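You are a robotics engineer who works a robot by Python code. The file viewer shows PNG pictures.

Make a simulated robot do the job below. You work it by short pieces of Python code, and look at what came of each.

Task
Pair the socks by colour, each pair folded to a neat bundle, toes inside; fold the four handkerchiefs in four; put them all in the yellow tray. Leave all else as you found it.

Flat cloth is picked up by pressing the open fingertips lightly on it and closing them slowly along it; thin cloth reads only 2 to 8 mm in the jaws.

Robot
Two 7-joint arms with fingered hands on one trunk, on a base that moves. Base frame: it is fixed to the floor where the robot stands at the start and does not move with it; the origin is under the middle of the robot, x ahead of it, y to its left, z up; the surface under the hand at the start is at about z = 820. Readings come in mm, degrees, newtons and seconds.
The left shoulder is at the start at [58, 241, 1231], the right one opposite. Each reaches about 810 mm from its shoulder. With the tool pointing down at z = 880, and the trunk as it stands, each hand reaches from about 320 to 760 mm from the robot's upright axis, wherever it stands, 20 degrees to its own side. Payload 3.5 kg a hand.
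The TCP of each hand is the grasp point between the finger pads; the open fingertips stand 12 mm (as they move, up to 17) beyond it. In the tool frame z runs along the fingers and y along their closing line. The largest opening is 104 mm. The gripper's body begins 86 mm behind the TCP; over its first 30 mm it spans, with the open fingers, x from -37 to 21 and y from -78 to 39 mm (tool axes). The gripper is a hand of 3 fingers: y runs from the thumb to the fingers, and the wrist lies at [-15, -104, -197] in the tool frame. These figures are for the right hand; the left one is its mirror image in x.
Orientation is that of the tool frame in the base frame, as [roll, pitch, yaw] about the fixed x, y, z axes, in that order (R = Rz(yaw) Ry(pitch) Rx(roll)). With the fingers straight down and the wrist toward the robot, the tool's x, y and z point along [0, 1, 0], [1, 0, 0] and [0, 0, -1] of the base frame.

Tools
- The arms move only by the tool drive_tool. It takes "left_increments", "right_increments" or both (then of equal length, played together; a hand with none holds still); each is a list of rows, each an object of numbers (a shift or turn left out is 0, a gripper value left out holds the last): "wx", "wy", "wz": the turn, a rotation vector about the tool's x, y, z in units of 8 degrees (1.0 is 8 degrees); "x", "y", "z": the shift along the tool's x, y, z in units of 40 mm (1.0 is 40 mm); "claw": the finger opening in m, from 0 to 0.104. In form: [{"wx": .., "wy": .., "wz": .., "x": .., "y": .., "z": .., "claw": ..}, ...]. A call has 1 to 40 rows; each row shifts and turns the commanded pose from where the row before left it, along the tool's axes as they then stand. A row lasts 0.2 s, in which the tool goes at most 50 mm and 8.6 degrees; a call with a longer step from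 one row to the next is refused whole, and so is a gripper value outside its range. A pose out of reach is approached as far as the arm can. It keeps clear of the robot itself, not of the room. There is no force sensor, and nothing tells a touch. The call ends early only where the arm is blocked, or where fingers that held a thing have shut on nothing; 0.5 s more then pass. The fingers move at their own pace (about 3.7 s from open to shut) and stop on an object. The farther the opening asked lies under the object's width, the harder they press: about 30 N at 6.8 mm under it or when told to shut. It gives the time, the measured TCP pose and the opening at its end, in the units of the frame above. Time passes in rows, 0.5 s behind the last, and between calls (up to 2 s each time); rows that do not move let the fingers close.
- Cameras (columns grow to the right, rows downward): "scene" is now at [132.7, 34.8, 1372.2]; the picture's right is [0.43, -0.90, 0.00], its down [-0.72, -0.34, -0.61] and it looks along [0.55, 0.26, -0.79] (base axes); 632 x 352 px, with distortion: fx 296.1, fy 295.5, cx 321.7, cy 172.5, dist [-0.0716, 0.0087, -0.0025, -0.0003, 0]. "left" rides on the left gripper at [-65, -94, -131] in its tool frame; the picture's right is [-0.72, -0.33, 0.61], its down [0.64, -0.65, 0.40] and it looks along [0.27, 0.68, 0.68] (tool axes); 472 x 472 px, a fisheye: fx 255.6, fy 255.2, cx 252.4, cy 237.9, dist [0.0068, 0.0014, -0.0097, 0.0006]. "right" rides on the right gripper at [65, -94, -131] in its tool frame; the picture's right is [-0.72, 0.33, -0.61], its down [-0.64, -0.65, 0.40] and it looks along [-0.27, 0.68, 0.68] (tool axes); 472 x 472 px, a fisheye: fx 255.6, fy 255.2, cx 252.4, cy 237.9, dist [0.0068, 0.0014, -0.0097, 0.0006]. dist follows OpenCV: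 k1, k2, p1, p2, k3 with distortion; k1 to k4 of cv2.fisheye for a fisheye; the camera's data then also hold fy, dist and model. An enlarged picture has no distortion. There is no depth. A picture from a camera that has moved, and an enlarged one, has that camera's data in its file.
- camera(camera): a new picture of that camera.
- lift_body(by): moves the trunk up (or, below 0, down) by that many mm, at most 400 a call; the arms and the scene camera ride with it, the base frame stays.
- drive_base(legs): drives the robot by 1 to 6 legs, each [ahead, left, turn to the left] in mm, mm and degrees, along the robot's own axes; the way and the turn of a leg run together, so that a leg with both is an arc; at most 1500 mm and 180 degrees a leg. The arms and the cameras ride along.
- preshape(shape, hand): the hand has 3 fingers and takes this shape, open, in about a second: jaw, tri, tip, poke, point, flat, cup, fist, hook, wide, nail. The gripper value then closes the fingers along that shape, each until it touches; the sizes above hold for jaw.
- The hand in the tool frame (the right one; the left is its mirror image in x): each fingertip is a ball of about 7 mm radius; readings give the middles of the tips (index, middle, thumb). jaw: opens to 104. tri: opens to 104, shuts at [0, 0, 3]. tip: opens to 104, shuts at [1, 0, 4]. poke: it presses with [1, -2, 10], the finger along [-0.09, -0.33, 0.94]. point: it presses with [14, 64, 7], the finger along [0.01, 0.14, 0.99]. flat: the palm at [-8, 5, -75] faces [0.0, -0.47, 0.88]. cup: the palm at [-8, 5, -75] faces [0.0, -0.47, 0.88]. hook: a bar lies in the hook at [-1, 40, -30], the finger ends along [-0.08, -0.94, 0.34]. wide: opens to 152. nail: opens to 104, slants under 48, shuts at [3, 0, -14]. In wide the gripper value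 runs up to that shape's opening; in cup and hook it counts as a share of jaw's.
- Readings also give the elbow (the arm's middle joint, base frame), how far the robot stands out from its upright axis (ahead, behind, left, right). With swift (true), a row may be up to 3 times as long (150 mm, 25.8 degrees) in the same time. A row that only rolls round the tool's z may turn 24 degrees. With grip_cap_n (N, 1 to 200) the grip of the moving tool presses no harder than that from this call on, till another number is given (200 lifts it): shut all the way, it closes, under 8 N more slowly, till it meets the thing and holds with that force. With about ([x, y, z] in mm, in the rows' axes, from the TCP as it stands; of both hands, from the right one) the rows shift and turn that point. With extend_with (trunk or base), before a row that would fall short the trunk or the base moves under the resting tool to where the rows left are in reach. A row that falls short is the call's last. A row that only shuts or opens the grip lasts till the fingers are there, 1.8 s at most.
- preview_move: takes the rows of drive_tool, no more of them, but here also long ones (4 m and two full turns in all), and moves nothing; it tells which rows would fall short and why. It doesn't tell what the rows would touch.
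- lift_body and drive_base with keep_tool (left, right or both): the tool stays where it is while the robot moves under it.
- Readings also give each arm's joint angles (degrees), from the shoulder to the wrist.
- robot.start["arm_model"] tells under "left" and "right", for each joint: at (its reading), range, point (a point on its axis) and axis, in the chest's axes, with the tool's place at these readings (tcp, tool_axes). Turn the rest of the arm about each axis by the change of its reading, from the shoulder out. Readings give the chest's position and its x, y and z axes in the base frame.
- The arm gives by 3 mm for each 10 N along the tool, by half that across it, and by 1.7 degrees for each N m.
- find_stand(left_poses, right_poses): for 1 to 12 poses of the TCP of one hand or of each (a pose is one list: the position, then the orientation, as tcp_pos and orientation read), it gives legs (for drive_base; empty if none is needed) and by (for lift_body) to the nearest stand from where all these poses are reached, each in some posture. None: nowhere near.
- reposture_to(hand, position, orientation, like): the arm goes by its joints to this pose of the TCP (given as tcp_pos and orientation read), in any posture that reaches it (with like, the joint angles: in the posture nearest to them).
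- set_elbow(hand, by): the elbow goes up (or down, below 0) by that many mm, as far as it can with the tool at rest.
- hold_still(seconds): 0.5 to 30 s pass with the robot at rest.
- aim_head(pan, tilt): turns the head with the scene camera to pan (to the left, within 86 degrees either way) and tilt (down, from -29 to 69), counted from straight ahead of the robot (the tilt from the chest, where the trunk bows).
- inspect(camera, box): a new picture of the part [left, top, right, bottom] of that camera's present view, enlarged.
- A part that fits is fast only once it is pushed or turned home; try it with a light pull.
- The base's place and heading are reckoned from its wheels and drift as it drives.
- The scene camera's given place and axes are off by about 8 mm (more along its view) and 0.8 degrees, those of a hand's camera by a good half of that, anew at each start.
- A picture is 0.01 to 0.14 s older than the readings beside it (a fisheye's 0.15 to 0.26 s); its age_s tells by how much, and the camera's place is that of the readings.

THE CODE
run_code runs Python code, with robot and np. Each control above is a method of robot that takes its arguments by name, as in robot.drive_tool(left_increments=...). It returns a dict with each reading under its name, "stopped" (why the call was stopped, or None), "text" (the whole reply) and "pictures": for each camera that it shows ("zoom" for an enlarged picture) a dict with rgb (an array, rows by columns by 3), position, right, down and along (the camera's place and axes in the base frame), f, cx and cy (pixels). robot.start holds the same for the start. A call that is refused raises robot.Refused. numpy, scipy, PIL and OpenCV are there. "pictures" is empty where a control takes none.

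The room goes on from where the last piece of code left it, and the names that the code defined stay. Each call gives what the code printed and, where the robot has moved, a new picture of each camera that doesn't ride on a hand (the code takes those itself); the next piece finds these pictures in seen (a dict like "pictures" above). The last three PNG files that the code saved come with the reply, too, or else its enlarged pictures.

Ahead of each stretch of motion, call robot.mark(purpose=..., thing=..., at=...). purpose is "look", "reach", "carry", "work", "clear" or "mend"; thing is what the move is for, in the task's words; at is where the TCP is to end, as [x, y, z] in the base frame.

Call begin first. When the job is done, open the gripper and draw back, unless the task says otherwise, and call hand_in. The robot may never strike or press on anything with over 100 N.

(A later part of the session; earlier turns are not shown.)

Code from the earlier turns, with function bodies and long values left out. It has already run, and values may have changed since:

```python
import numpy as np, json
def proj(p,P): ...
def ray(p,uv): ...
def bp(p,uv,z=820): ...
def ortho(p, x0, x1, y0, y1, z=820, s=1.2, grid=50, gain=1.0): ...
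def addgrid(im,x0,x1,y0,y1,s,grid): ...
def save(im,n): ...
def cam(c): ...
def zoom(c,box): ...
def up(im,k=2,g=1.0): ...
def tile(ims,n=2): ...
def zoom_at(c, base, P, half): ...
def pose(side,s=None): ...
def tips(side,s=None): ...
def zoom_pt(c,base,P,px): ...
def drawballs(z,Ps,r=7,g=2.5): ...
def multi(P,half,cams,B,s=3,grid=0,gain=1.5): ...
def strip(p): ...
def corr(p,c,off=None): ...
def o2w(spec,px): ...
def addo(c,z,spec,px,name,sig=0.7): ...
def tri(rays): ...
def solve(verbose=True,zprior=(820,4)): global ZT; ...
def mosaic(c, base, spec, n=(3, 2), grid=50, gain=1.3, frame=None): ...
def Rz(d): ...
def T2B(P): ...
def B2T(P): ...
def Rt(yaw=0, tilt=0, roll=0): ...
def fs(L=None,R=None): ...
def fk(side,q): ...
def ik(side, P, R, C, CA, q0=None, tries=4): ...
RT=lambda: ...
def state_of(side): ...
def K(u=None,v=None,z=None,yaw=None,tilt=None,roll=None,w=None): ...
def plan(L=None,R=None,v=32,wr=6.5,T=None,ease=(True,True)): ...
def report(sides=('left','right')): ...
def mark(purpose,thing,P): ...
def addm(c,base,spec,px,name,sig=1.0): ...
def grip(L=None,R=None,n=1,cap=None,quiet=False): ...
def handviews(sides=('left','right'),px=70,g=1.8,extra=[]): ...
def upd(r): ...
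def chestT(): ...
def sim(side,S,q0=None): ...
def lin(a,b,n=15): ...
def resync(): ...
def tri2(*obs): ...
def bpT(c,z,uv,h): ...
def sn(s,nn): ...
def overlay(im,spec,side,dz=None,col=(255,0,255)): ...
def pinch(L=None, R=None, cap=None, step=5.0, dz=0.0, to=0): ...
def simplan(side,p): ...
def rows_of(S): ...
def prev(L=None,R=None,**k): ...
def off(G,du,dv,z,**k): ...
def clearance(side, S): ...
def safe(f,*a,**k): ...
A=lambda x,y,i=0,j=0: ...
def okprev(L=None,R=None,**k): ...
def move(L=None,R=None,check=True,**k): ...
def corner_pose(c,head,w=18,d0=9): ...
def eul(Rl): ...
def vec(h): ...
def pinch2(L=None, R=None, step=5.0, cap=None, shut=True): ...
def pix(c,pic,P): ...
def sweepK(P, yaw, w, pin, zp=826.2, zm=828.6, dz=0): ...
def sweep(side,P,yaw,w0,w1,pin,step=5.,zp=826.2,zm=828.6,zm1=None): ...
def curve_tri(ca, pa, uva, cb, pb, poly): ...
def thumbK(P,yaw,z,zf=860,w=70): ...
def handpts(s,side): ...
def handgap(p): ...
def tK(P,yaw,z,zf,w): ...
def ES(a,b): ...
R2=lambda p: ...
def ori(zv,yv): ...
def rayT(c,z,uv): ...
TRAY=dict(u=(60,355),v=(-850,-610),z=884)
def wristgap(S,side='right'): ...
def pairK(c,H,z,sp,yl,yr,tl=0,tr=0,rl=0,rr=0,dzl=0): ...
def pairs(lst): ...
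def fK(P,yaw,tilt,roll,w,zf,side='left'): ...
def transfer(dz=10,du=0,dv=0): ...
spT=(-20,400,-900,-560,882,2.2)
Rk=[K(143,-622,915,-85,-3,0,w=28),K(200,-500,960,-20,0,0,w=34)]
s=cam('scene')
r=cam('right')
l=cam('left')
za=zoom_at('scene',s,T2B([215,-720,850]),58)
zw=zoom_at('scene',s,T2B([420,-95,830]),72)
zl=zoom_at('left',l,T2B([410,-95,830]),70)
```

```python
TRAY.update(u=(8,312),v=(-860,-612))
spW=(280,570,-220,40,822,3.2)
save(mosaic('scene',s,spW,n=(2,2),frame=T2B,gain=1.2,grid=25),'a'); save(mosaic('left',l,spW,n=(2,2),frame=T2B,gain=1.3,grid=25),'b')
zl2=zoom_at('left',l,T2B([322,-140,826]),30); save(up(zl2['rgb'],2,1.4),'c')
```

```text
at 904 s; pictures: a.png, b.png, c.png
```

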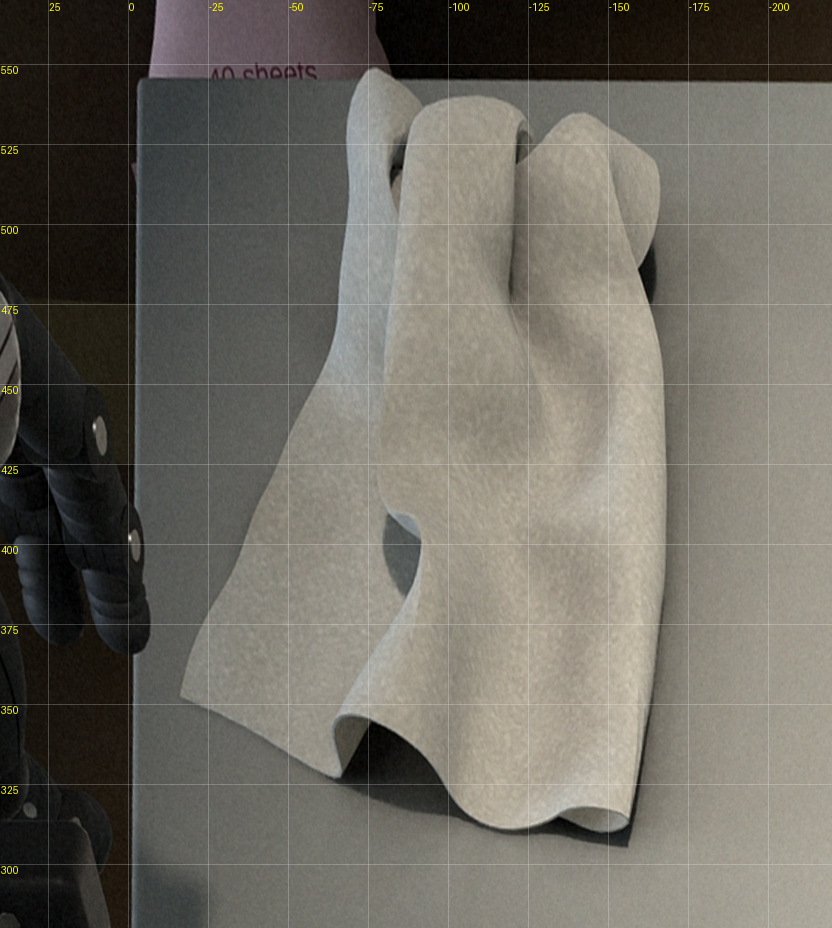

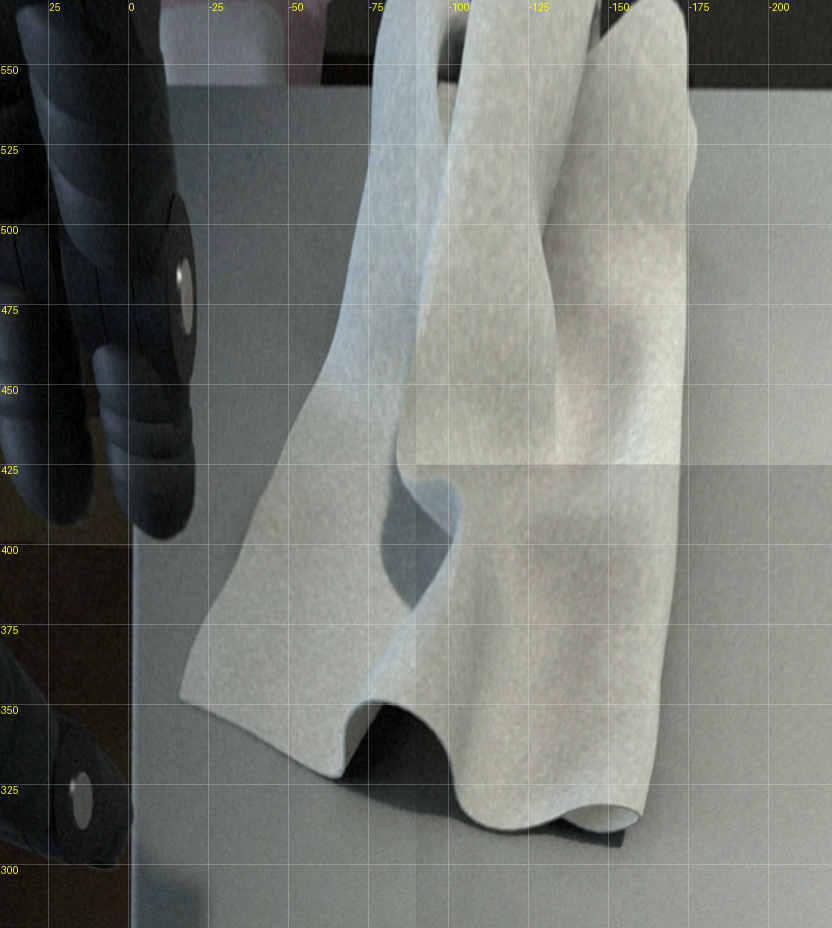

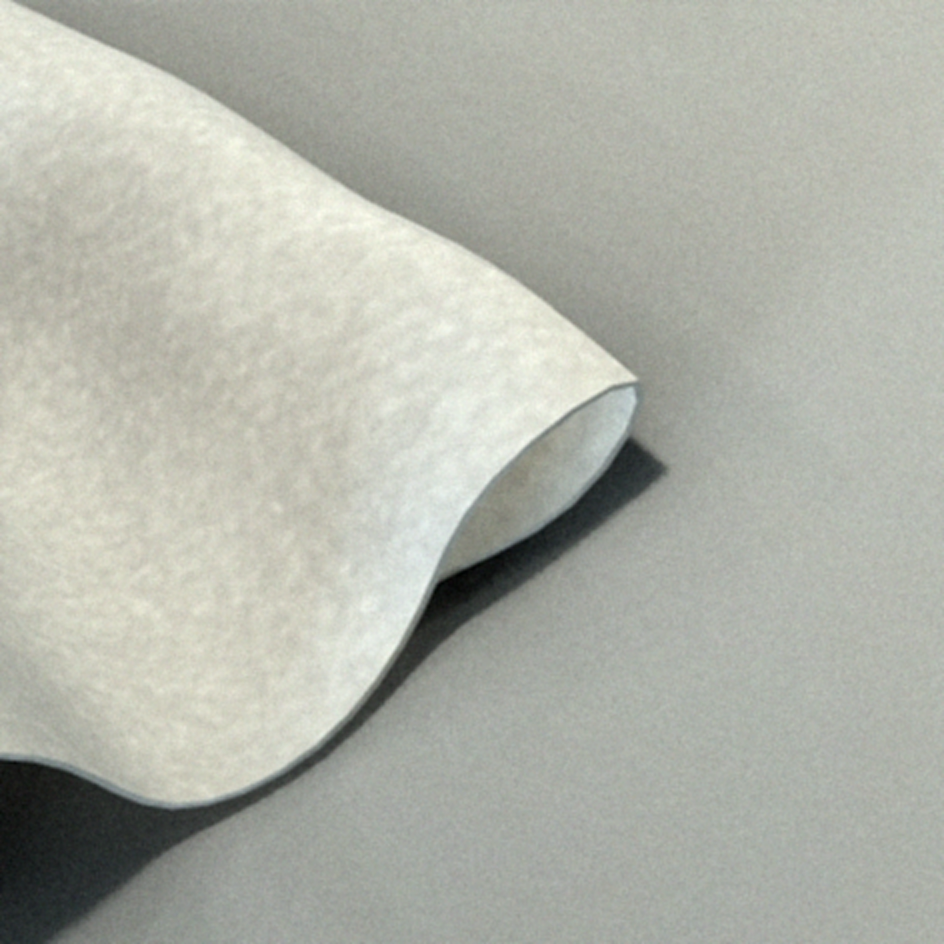

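```python
Lk=[K(340,-35,885,-24,4,0,w=42),K(372,-47.5,850,-27,1,0,w=42),K(372,-47.5,830.4,-27,1,0)]
for yw_,rl_ in ((72,-12),(65,-8)):
    kr=fK((338,-125),yw_,2,rl_,34,828.5,'right'); kr2=list(kr); kr2[2]+=22
    Rk=[K(285,-290,905,50,4,-4,w=34),kr2,kr]
    print(np.round(kr,1)); prev(L=Lk,R=Rk); print(handgap(plan(L=Lk,R=Rk)).min())
    Rm=Rt(*kr[3:6]); print([ (np.array(kr[:3])+Rm@np.array(o)).round(1) for o in ([6,24,4.2],[-11,24,4.2],[0,-25.5,2.8])])
```

```text
[ 327.4 -146.9  831.2   72.     2.   -12.    34. ]
18 rows ['every row is in reach']
right max err 0.5 elbow v min -698.0 end [  54. -412. 1090.] q [ 67.  -3. -73.  42.  72. -40. -40.]
28.0
[array([ 330.1, -122.4,  826.7]), array([ 345.9, -127.6,  830.3]), array([ 320.1, -171.2,  827.6])]
[ 325.  -145.6  831.5   65.     2.    -8.    34. ]
18 rows ['every row is in reach']
right max err 0.3 elbow v min -698.0 end [  53. -410. 1090.] q [ 67.  -3. -73.  42.  68. -41. -30.]
23.0
[array([ 330.4, -121.4,  827.3]), array([ 345.6, -128.6,  829.7]), array([ 314.7, -168.7,  827.8])]
at 904 s; pictures: scene
```

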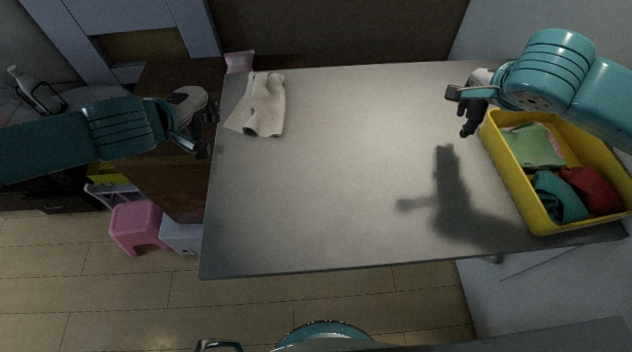

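```python
kr=fK((338,-126),72,2,-12,34,828.8,'right'); kr2=list(kr); kr2[2]+=22
Rk=[K(285,-290,905,50,4,-4,w=34),kr2,kr]
Lk=[K(330,-30,895,-24,4,-2,w=42),K(372,-47,850,-27,1,-2,w=42),K(372,-47,830.4,-27,1,-2)]
mark('reach','white handkerchief',[328,-147,831])
move(L=Lk[:2],R=Rk[:2],v=120,wr=45)
move(L=Lk[2:],R=Rk[2:],v=45); report()
mark('work','white handkerchief',[334,-132,831])
pinch(L=0,R=0.8,cap=14,step=4); report()
s=cam('scene'); r=cam('right'); l=cam('left')
save(up(s['rgb'],2,1.2),'a'); save(up(l['rgb'],2,1.3),'b'); save(up(r['rgb'],2,1.3),'c')
```

```text
t 908.5 rows 19
left cmd [372. -47. 850. -27.   1.  -2.  42.] meas [372.3 -48.4 851.1 -27.    0.9  -1.8  40.4] tipz [847.7 847.2 848. ] elbow [  57.  144. 1150.]
right cmd [ 327.4 -147.9  853.5   72.     2.   -12.    34. ] meas [ 326.7 -148.1  853.3   72.2    1.9  -11.9   34. ] tipz [848.5 851.6 850.4] elbow [  58. -424. 1094.]
t 909.4 rows 2
left cmd [372.  -47.  830.4 -27.    1.   -2.   42. ] meas [372.  -46.5 832.3 -27.    1.1  -1.8  41.2] tipz [829.  828.9 829.1] elbow [  56.  137. 1138.]
right cmd [ 327.4 -147.9  831.5   72.     2.   -12.    34. ] meas [ 326.4 -148.3  833.1   72.1    1.9  -12.    34.6] tipz [828.3 831.5 830.2] elbow [  55. -415. 1093.]
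left cmd [372.  -47.  830.4 -27.    1.   -2.   42. ] meas [372.  -46.5 832.3 -27.    1.1  -1.8  41.2] tipz [829.  828.9 829.1] elbow [  56.  137. 1138.]
right cmd [ 327.4 -147.9  831.5   72.     2.   -12.    34. ] meas [ 326.4 -148.3  833.1   72.1    1.9  -12.    34.6] tipz [828.3 831.5 830.2] elbow [  55. -415. 1093.]
t 912.4
left cmd [372.  -47.  830.4 -27.    1.   -2.    0. ] meas [371.9 -46.4 831.  -26.9   1.   -1.8  10. ] tipz [827.9 828.2 830.9] elbow [  56.  136. 1138.]
right cmd [ 331.6 -135.   831.5   72.     2.   -12.     0. ] meas [ 330.3 -136.   832.3   72.1    2.   -12.     9.2] tipz [827.1 832.8 831. ] elbow [  55. -394. 1102.]
left cmd [372.  -47.  830.4 -27.    1.   -2.    0. ] meas [371.9 -46.4 831.  -26.9   1.   -1.8  10. ] tipz [827.9 828.2 830.9] elbow [  56.  136. 1138.]
right cmd [ 331.6 -135.   831.5   72.     2.   -12.     0. ] meas [ 330.3 -136.   832.3   72.1    2.   -12.     9.2] tipz [827.1 832.8 831. ] elbow [  55. -394. 1102.]
at 912 s; pictures: scene, a.png, b.png, c.png
```

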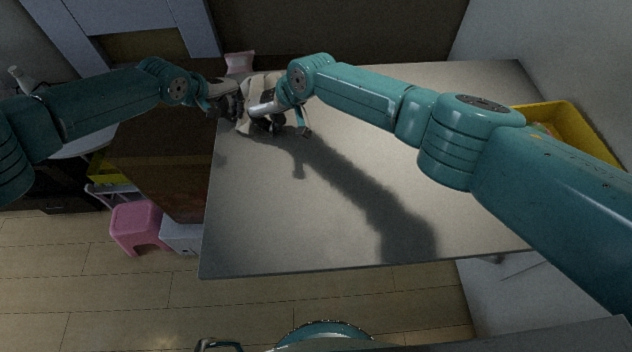

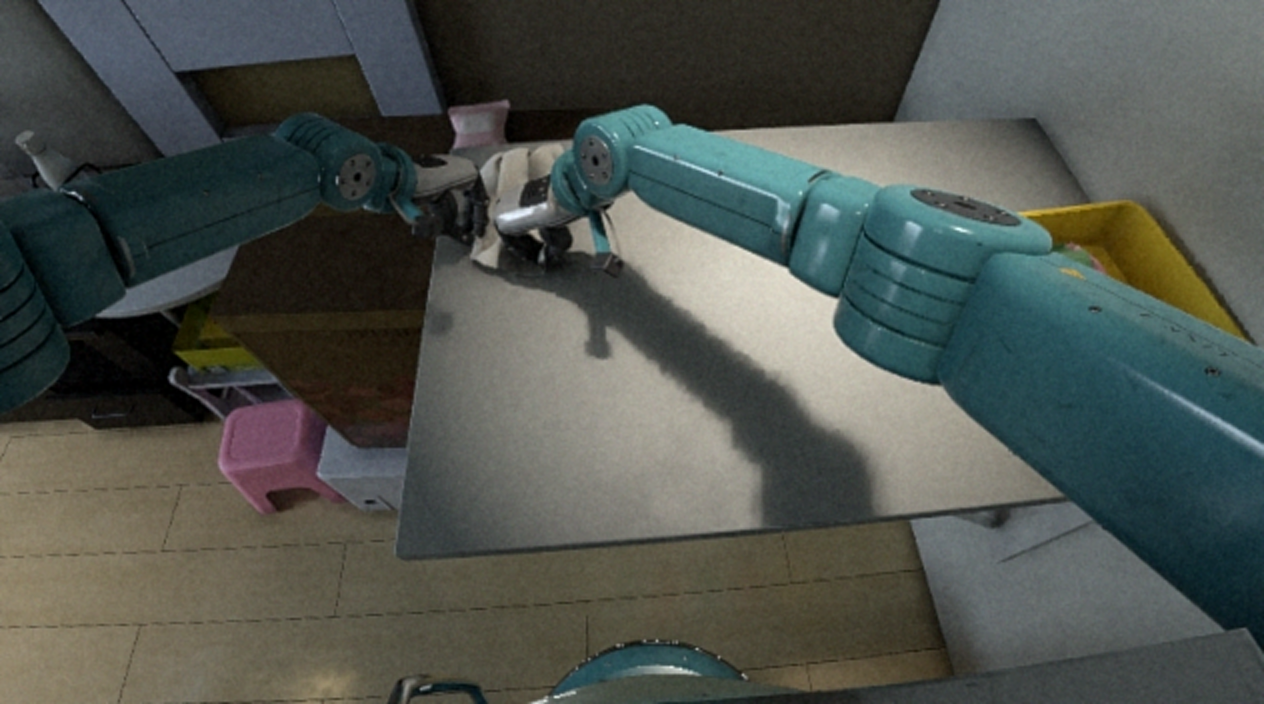

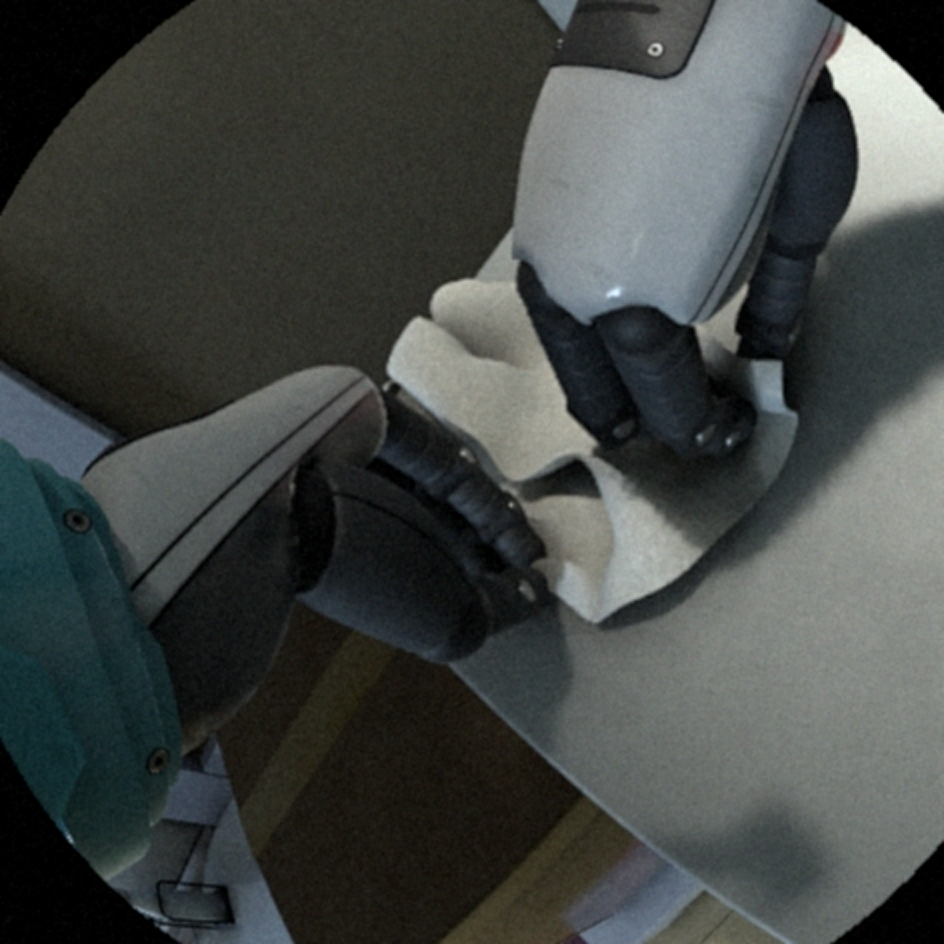

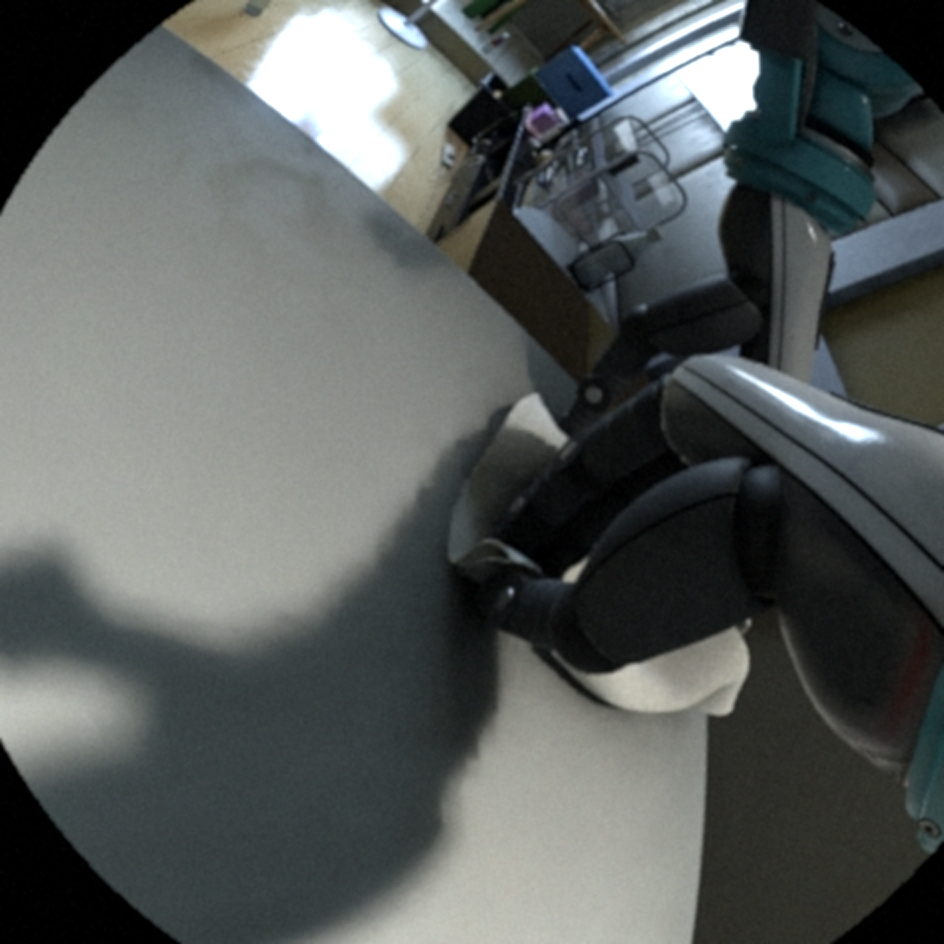

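```python
mark('carry','white handkerchief',[318,-290,1062])
move(L=[K(369,-46,856)],R=[K(325,-143,856,70,2,-10)],v=35); report()
Lk,Rk=pairs([((330,-135),-20,950,124,-25,68,0,2,-4,-4),((318,-215),-10,1040,130,-18,72,0,0,-5,0),((318,-290),-2,1064,132,-12,76,0,0,-5,0)])
prev(L=Lk,R=Rk); print(handgap(plan(L=Lk,R=Rk)).min())
move(L=Lk,R=Rk,v=100,wr=30); report()
s=cam('scene'); r=cam('right'); l=cam('left')
save(up(s['rgb'],2,1.2),'a'); save(up(l['rgb'],2,1.3),'b'); save(up(r['rgb'],2,1.3),'c')
```

```text
t 913.7 rows 3
left cmd [369. -46. 856. -27.   1.  -2.   0.] meas [368.9 -45.  855.1 -26.9   0.9  -1.8   9.4] tipz [852.  852.9 854.7] elbow [  57.  149. 1157.]
right cmd [ 325. -143.  856.   70.    2.  -10.    0.] meas [ 324.5 -144.4  855.5   69.7    2.    -9.9    6. ] tipz [850.5 854.8 854.2] elbow [  65. -424. 1111.]
left cmd [369. -46. 856. -27.   1.  -2.   0.] meas [368.9 -45.  855.1 -26.9   0.9  -1.8   9.4] tipz [852.  852.9 854.7] elbow [  57.  149. 1157.]
right cmd [ 325. -143.  856.   70.    2.  -10.    0.] meas [ 324.5 -144.4  855.5   69.7    2.    -9.9    6. ] tipz [850.5 854.8 854.2] elbow [  65. -424. 1111.]
12 rows ['every row is in reach']
right max err 0.4 elbow v min -584.0 end [  60. -584. 1204.] q [ 88.  31. -68.  66. 101. -76. -44.]
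27.0
t 916.2 rows 11
left cmd [ 320.3 -224.  1064.   -12.     0.    -5.     0. ] meas [ 320.1 -224.2 1063.5  -12.2   -0.1   -4.7    9.4] tipz [1060.6 1060.6 1063.3] elbow [  87.   71. 1270.]
right cmd [ 315.7 -356.  1064.    76.     0.     0.     0. ] meas [ 315.2 -356.3 1064.7   76.1   -0.1   -0.1    3.2] tipz [1061.1 1061.2 1062.3] elbow [  61. -583. 1201.]
left cmd [ 320.3 -224.  1064.   -12.     0.    -5.     0. ] meas [ 320.1 -224.2 1063.5  -12.2   -0.1   -4.7    9.4] tipz [1060.6 1060.6 1063.3] elbow [  87.   71. 1270.]
right cmd [ 315.7 -356.  1064.    76.     0.     0.     0. ] meas [ 315.2 -356.3 1064.7   76.1   -0.1   -0.1    3.2] tipz [1061.1 1061.2 1062.3] elbow [  61. -583. 1201.]
at 917 s; pictures: scene, a.png, b.png, c.png
```

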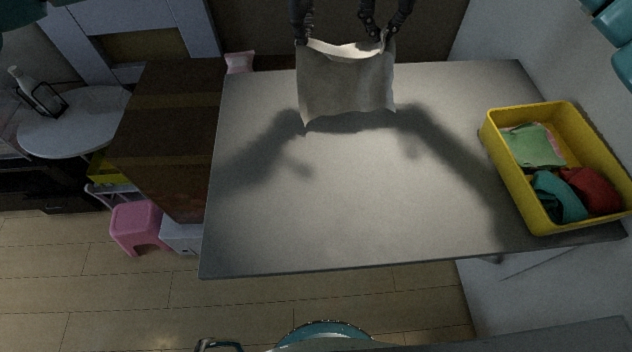

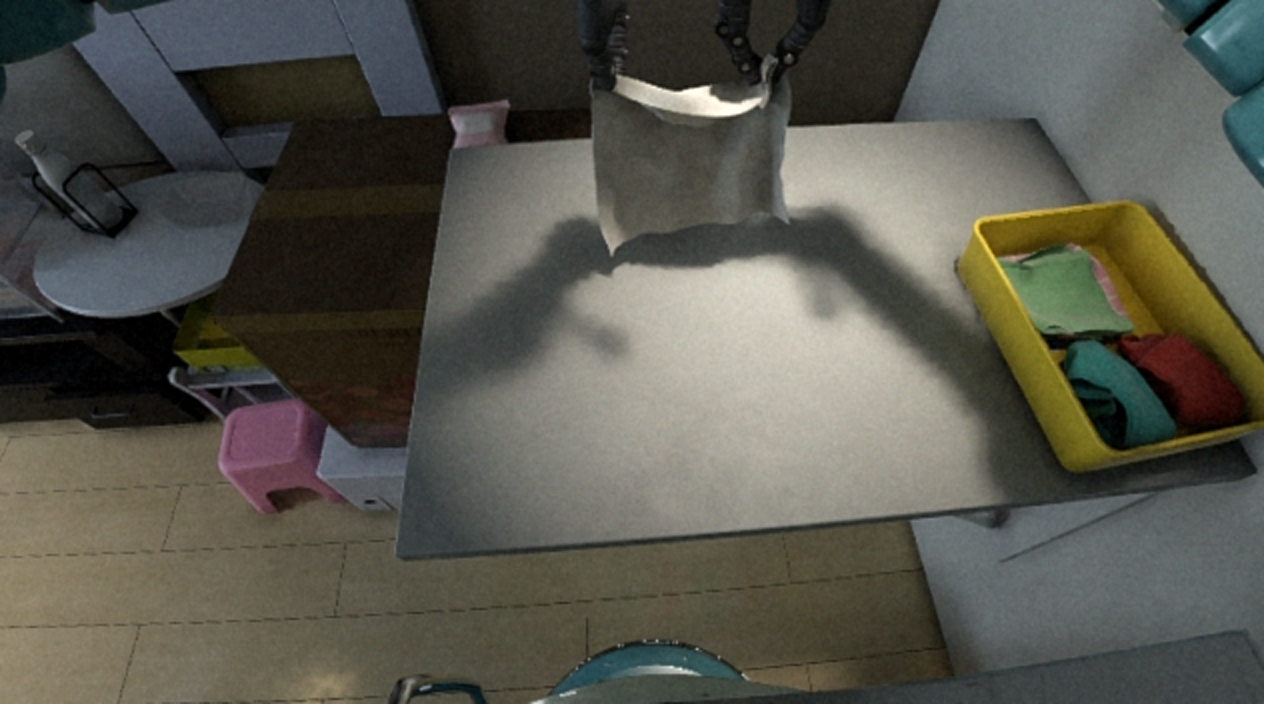

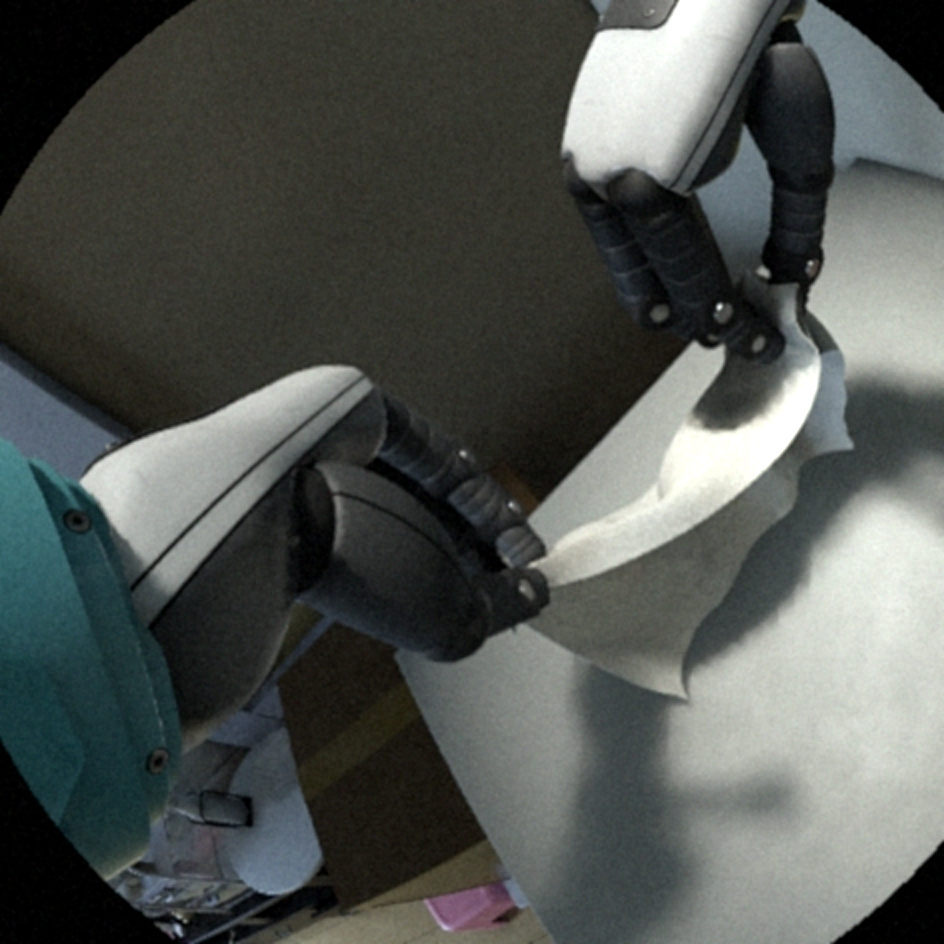

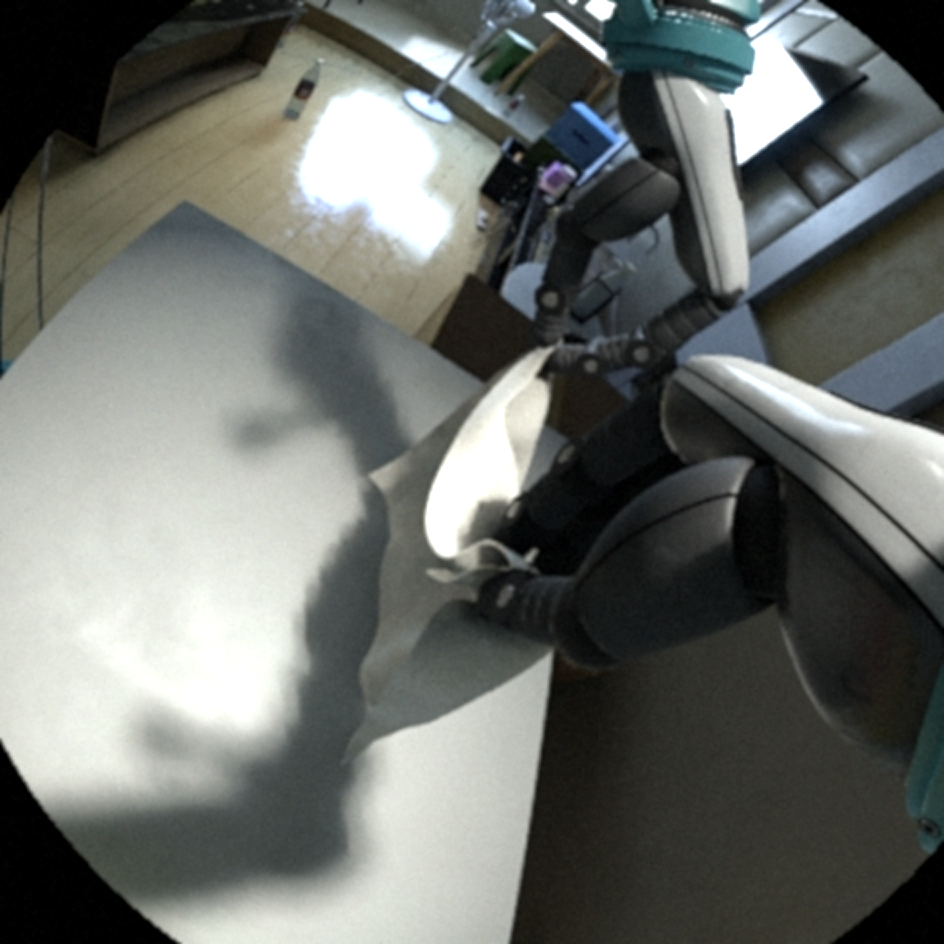

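```python
print('BL',tri2(('scene',s,(612/2,255/2)),('left',l,(687/2,700/2))), tri2(('scene',s,(612/2,255/2)),('right',r,(366/2,475/2))))
print('BR',tri2(('scene',s,(789/2,223/2)),('left',l,(852/2,448/2))), tri2(('scene',s,(789/2,223/2)),('right',r,(343/2,765/2))))
za=robot.inspect(camera='scene',box=[280,10,420,135])['pictures']['zoom']; save(up(za['rgb'],2,1.5),'a')
zb=robot.inspect(camera='left',box=[310,120,450,260])['pictures']['zoom']; save(up(zb['rgb'],2,1.4),'b')
zc=robot.inspect(camera='right',box=[150,230,310,390])['pictures']['zoom']; save(up(zc['rgb'],2,1.6),'c')
```

```text
BL (array([ 299.1, -213.8,  860.3]), np.float64(1.3)) (array([ 305.5, -213.1,  856.4]), np.float64(3.3))
BR (array([ 329.3, -421.3,  859.4]), np.float64(1.3)) (array([ 356.9, -426. ,  833.8]), np.float64(6.1))
at 919 s; pictures: a.png, b.png, c.png
```

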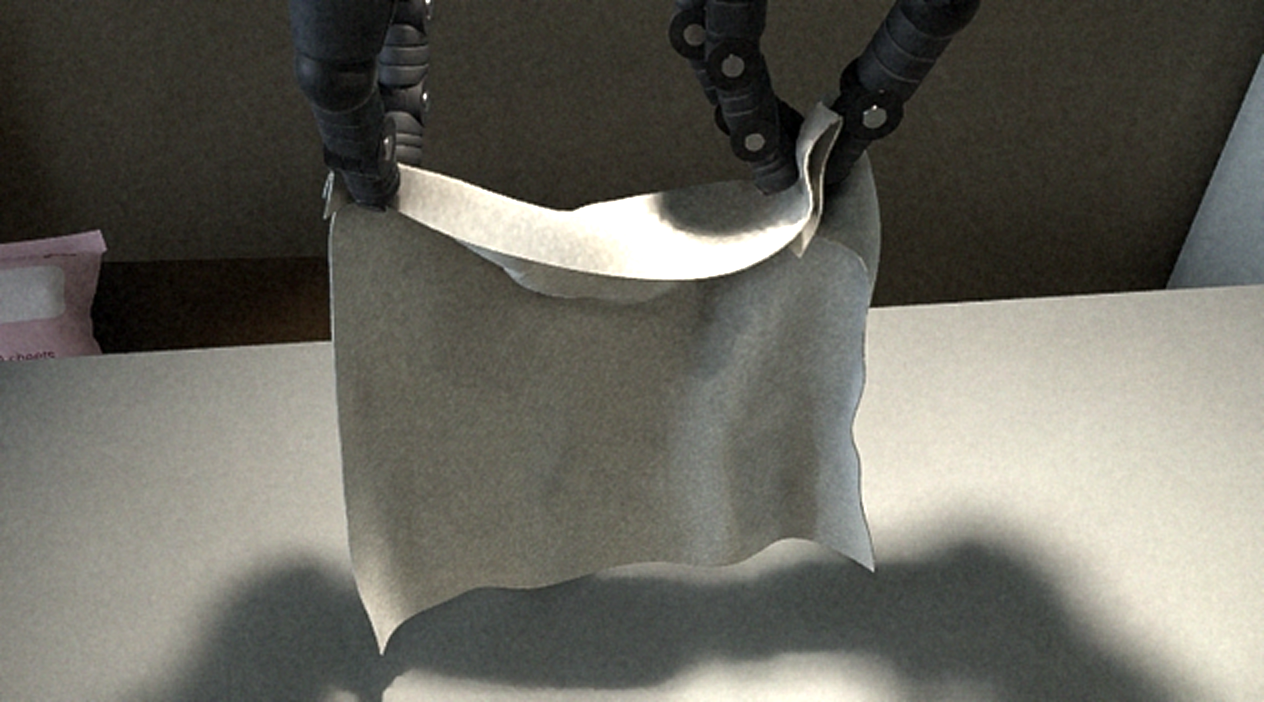

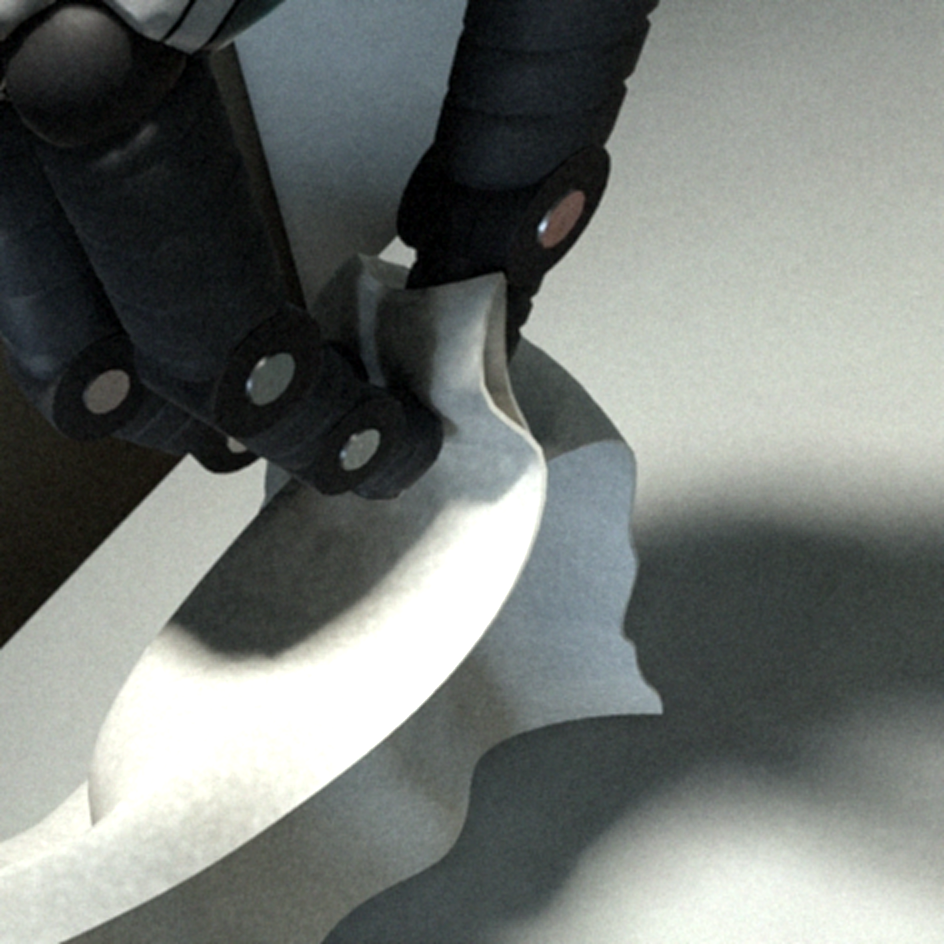

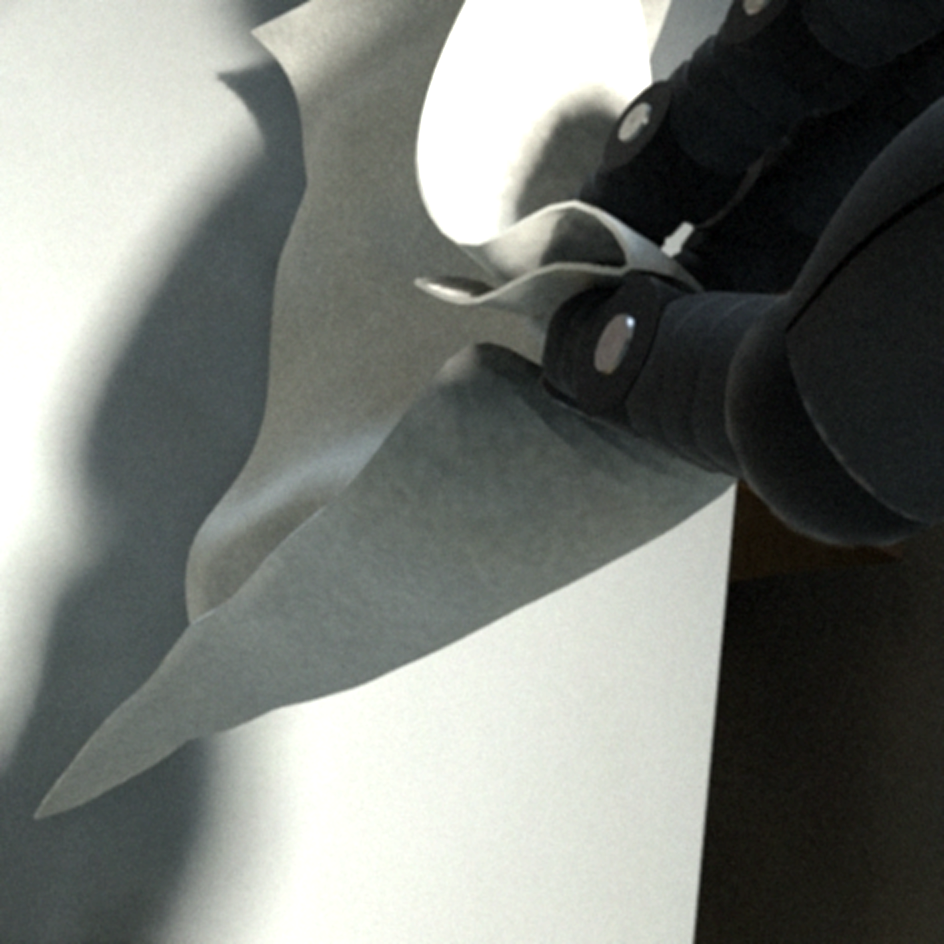

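```python
report()
p=cam('scene'); save(up(p['rgb'],2,1.0),'a')
```

```text
left cmd [ 320.3 -224.  1064.   -12.     0.    -5.     0. ] meas [ 320.1 -224.2 1063.5  -12.2   -0.1   -4.7    9.4] tipz [1060.6 1060.6 1063.3] elbow [  87.   71. 1270.]
right cmd [ 315.7 -356.  1064.    76.     0.     0.     0. ] meas [ 315.2 -356.3 1064.7   76.1   -0.1   -0.1    3.2] tipz [1061.1 1061.2 1062.3] elbow [  61. -583. 1201.]
at 919 s; pictures: a.png
```

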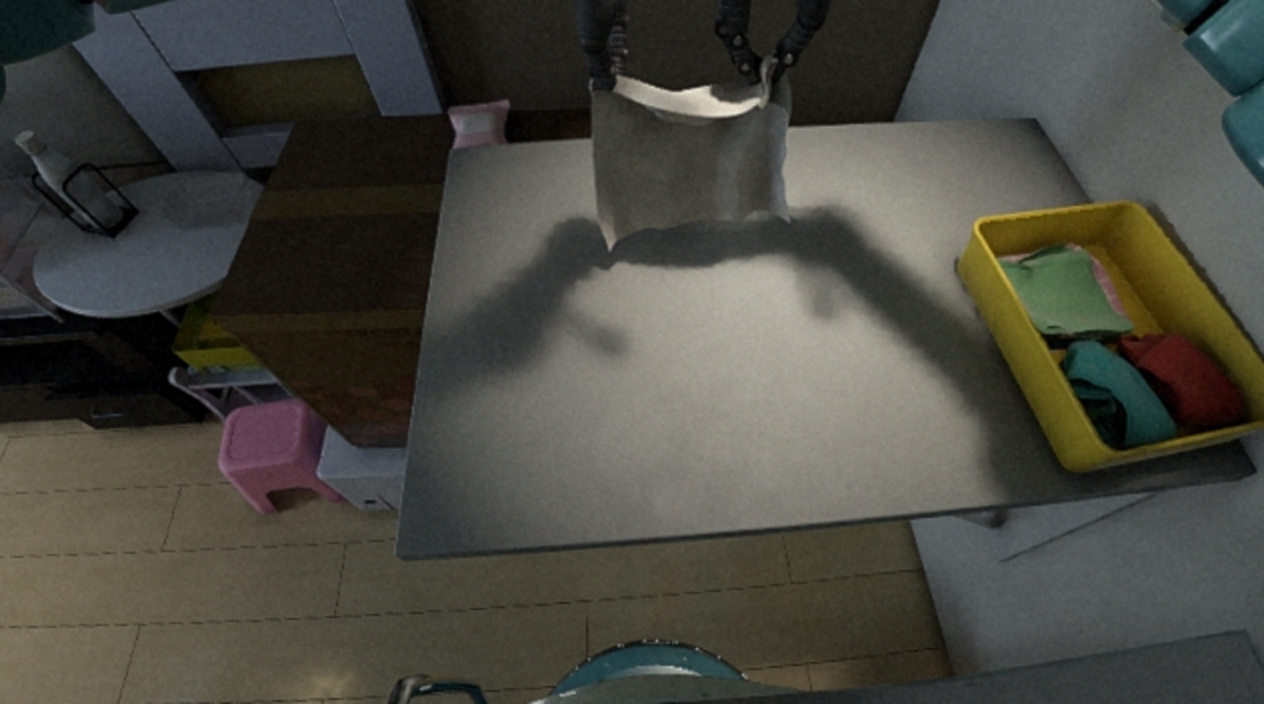

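```python
z=zoom('scene',[270,10,420,140]); 
pl=cam('left'); pr=cam('right')
save(up(z['rgb'],1,1.5),'a'); save(tile([up(pl['rgb'],1.5,1.3),up(pr['rgb'],1.5,1.3)]),'b')
print(TRAY)
```

```text
{'u': (8, 312), 'v': (-860, -612), 'z': 884}
at 919 s; pictures: a.png, b.png
```

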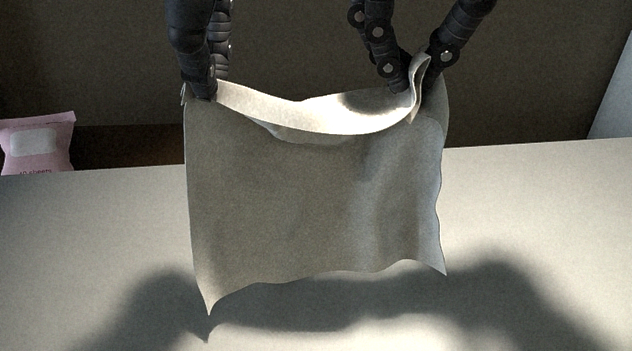

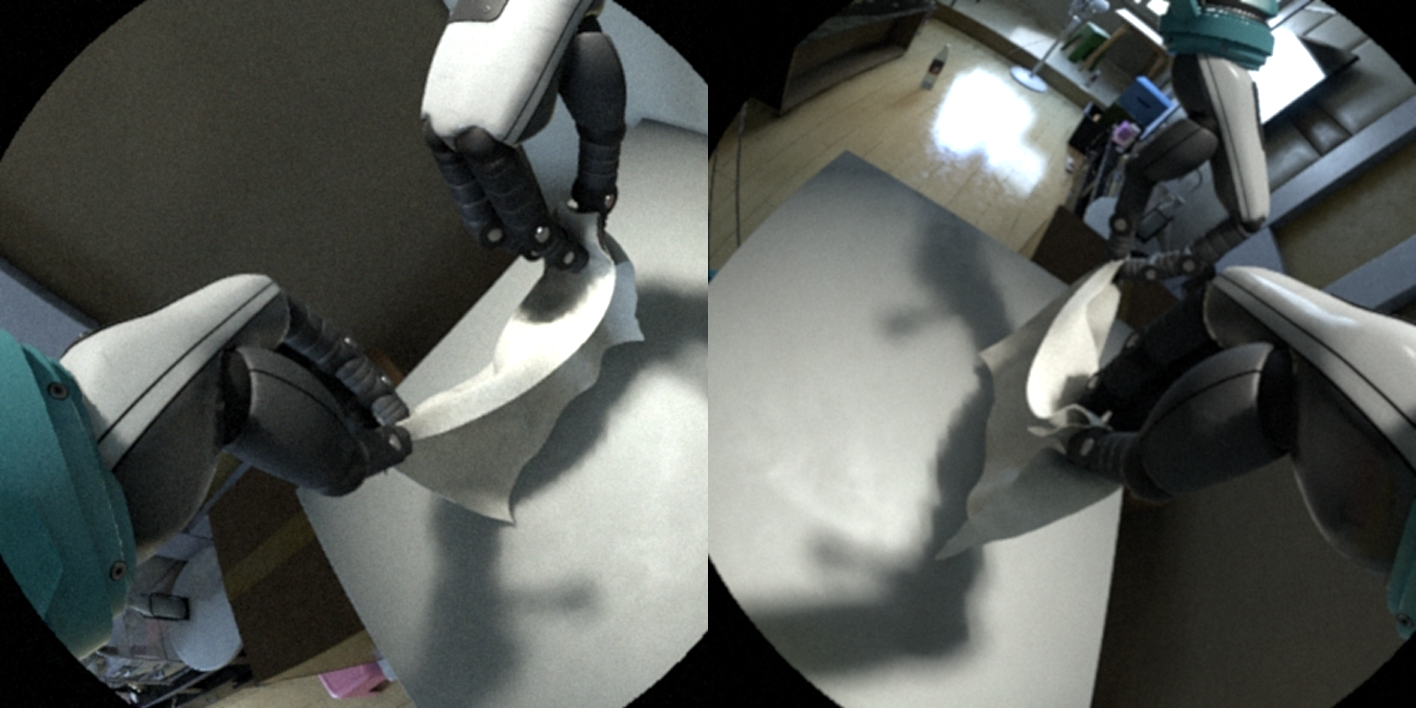

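```python
lst=[((220,-292),0,1062,138,-12,76,0,0,-5,0),((110,-294),0,1052,146,-12,76,0,0,-5,0),((96,-294),0,1036,148,-12,76,0,0,-5,0),
     ((116,-294),0,1008,148,-12,76,0,0,-5,0),((160,-294),0,952,148,-12,76,0,0,-5,0),((215,-294),0,898,148,-12,76,-2,0,-5,0),((268,-294),0,860,148,-12,76,-4,0,-5,0),((314,-294),0,838,148,-12,76,-6,0,-5,0)]
Lk,Rk=pairs(lst)
prev(L=Lk,R=Rk,v=26)
p=plan(L=Lk,R=Rk,v=26); print(handgap(p)); print(wristgap(p['right'][1]))
```

```text
22 rows ['every row is in reach']
right max err 0.1 elbow v min -709.0 end [  44. -552. 1103.] q [ 67.  24. -70.  49. 100. -59. -66.]
[45. 46. 47. 48. 49. 51. 53. 54. 56. 58. 60. 60. 60. 60. 60. 60. 59. 59. 59. 59. 59. 58. 58.]
[331. 330. 329. 328. 327. 326. 324. 322. 319. 314. 295. 277. 260. 243. 228. 211. 193. 177. 160. 146. 135. 125. 120.]
at 919 s; pictures: scene
```

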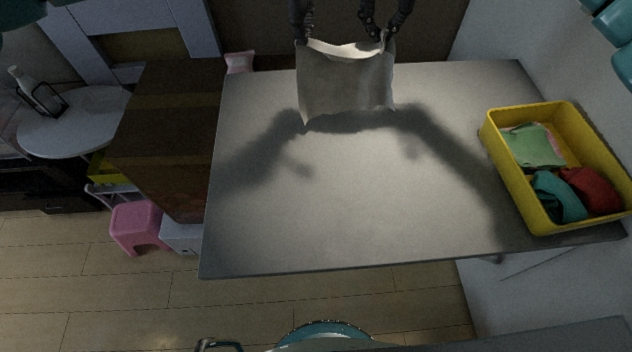

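```python
mark('work','white handkerchief',[314,-294,838])
move(L=Lk,R=Rk,v=24)
p=cam('scene'); im=mosaic('scene',p,(20,400,-500,-130,822,2.4),n=(2,2),frame=T2B,gain=1.25,grid=50); save(im,'a')
pl=cam('left'); pr=cam('right'); save(tile([up(pl['rgb'],1.5,1.2),up(pr['rgb'],1.5,1.2)]),'b')
```

```text
t 924.6 rows 24
left cmd [ 314. -220.  838.  -12.   -6.   -5.    0.] meas [ 313.8 -219.8  837.7  -11.8   -6.    -5.1    9.4] tipz [834.1 833.9 838. ] elbow [  84.   29. 1163.]
right cmd [ 314. -368.  838.   76.    0.    0.    0.] meas [ 313.7 -367.5  838.9   76.1    0.1    0.3    0. ] tipz [835.3 834.9 836.5] elbow [  44. -552. 1103.]
at 925 s; pictures: scene, a.png, b.png
```

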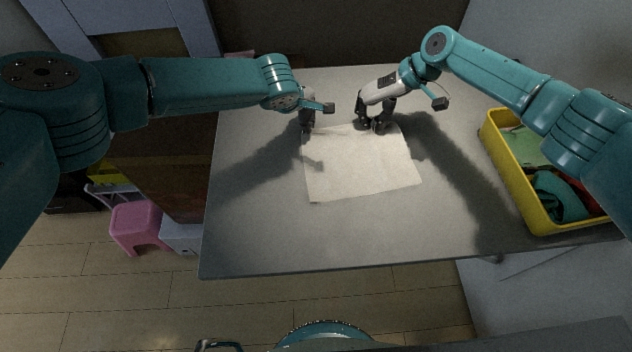

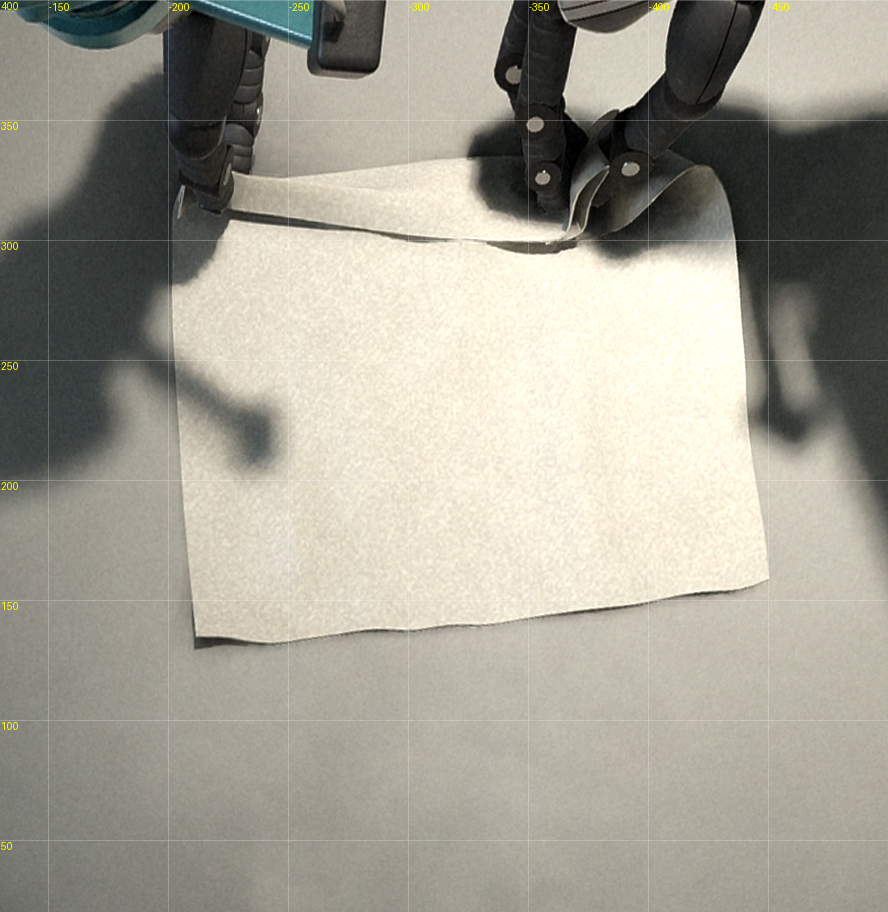

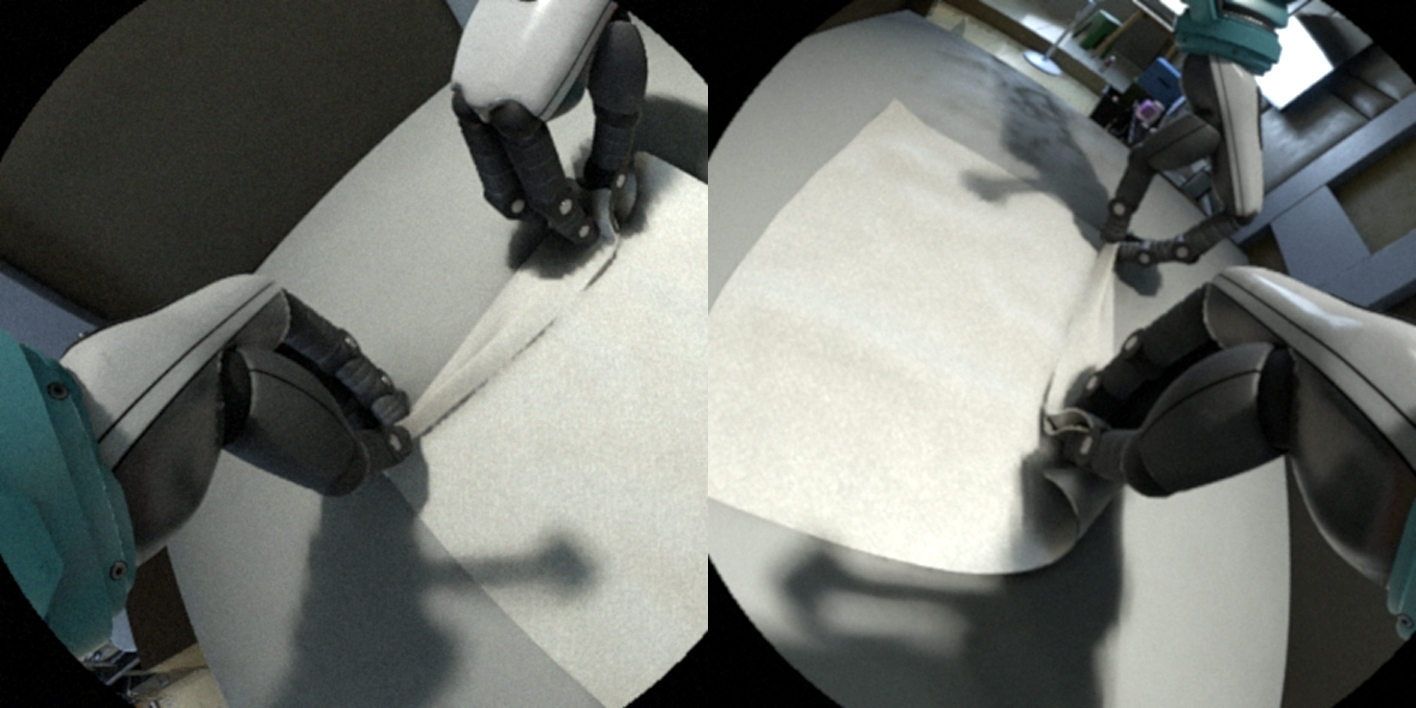

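```python
zs=zoom_at('scene',p,T2B([318,-385,835]),55); zl=zoom_at('scene',p,T2B([318,-222,835]),45)
zr=zoom_at('right',pr,T2B([316,-380,835]),50); zl2=zoom_at('left',pl,T2B([316,-375,835]),55)
zl3=zoom_at('left',pl,T2B([314,-222,835]),35); zr3=zoom_at('right',pr,T2B([314,-222,835]),50)
save(tile([up(zs['rgb'],1.5,1.5),up(zl['rgb'],1.5,1.5)]),'a')
save(tile([up(zr['rgb'],1.5,1.6),up(zl2['rgb'],1.5,1.4)]),'b')
save(tile([up(zl3['rgb'],1.5,1.6),up(zr3['rgb'],1.5,1.4)]),'c')
```

```text
at 925 s; pictures: a.png, b.png, c.png
```

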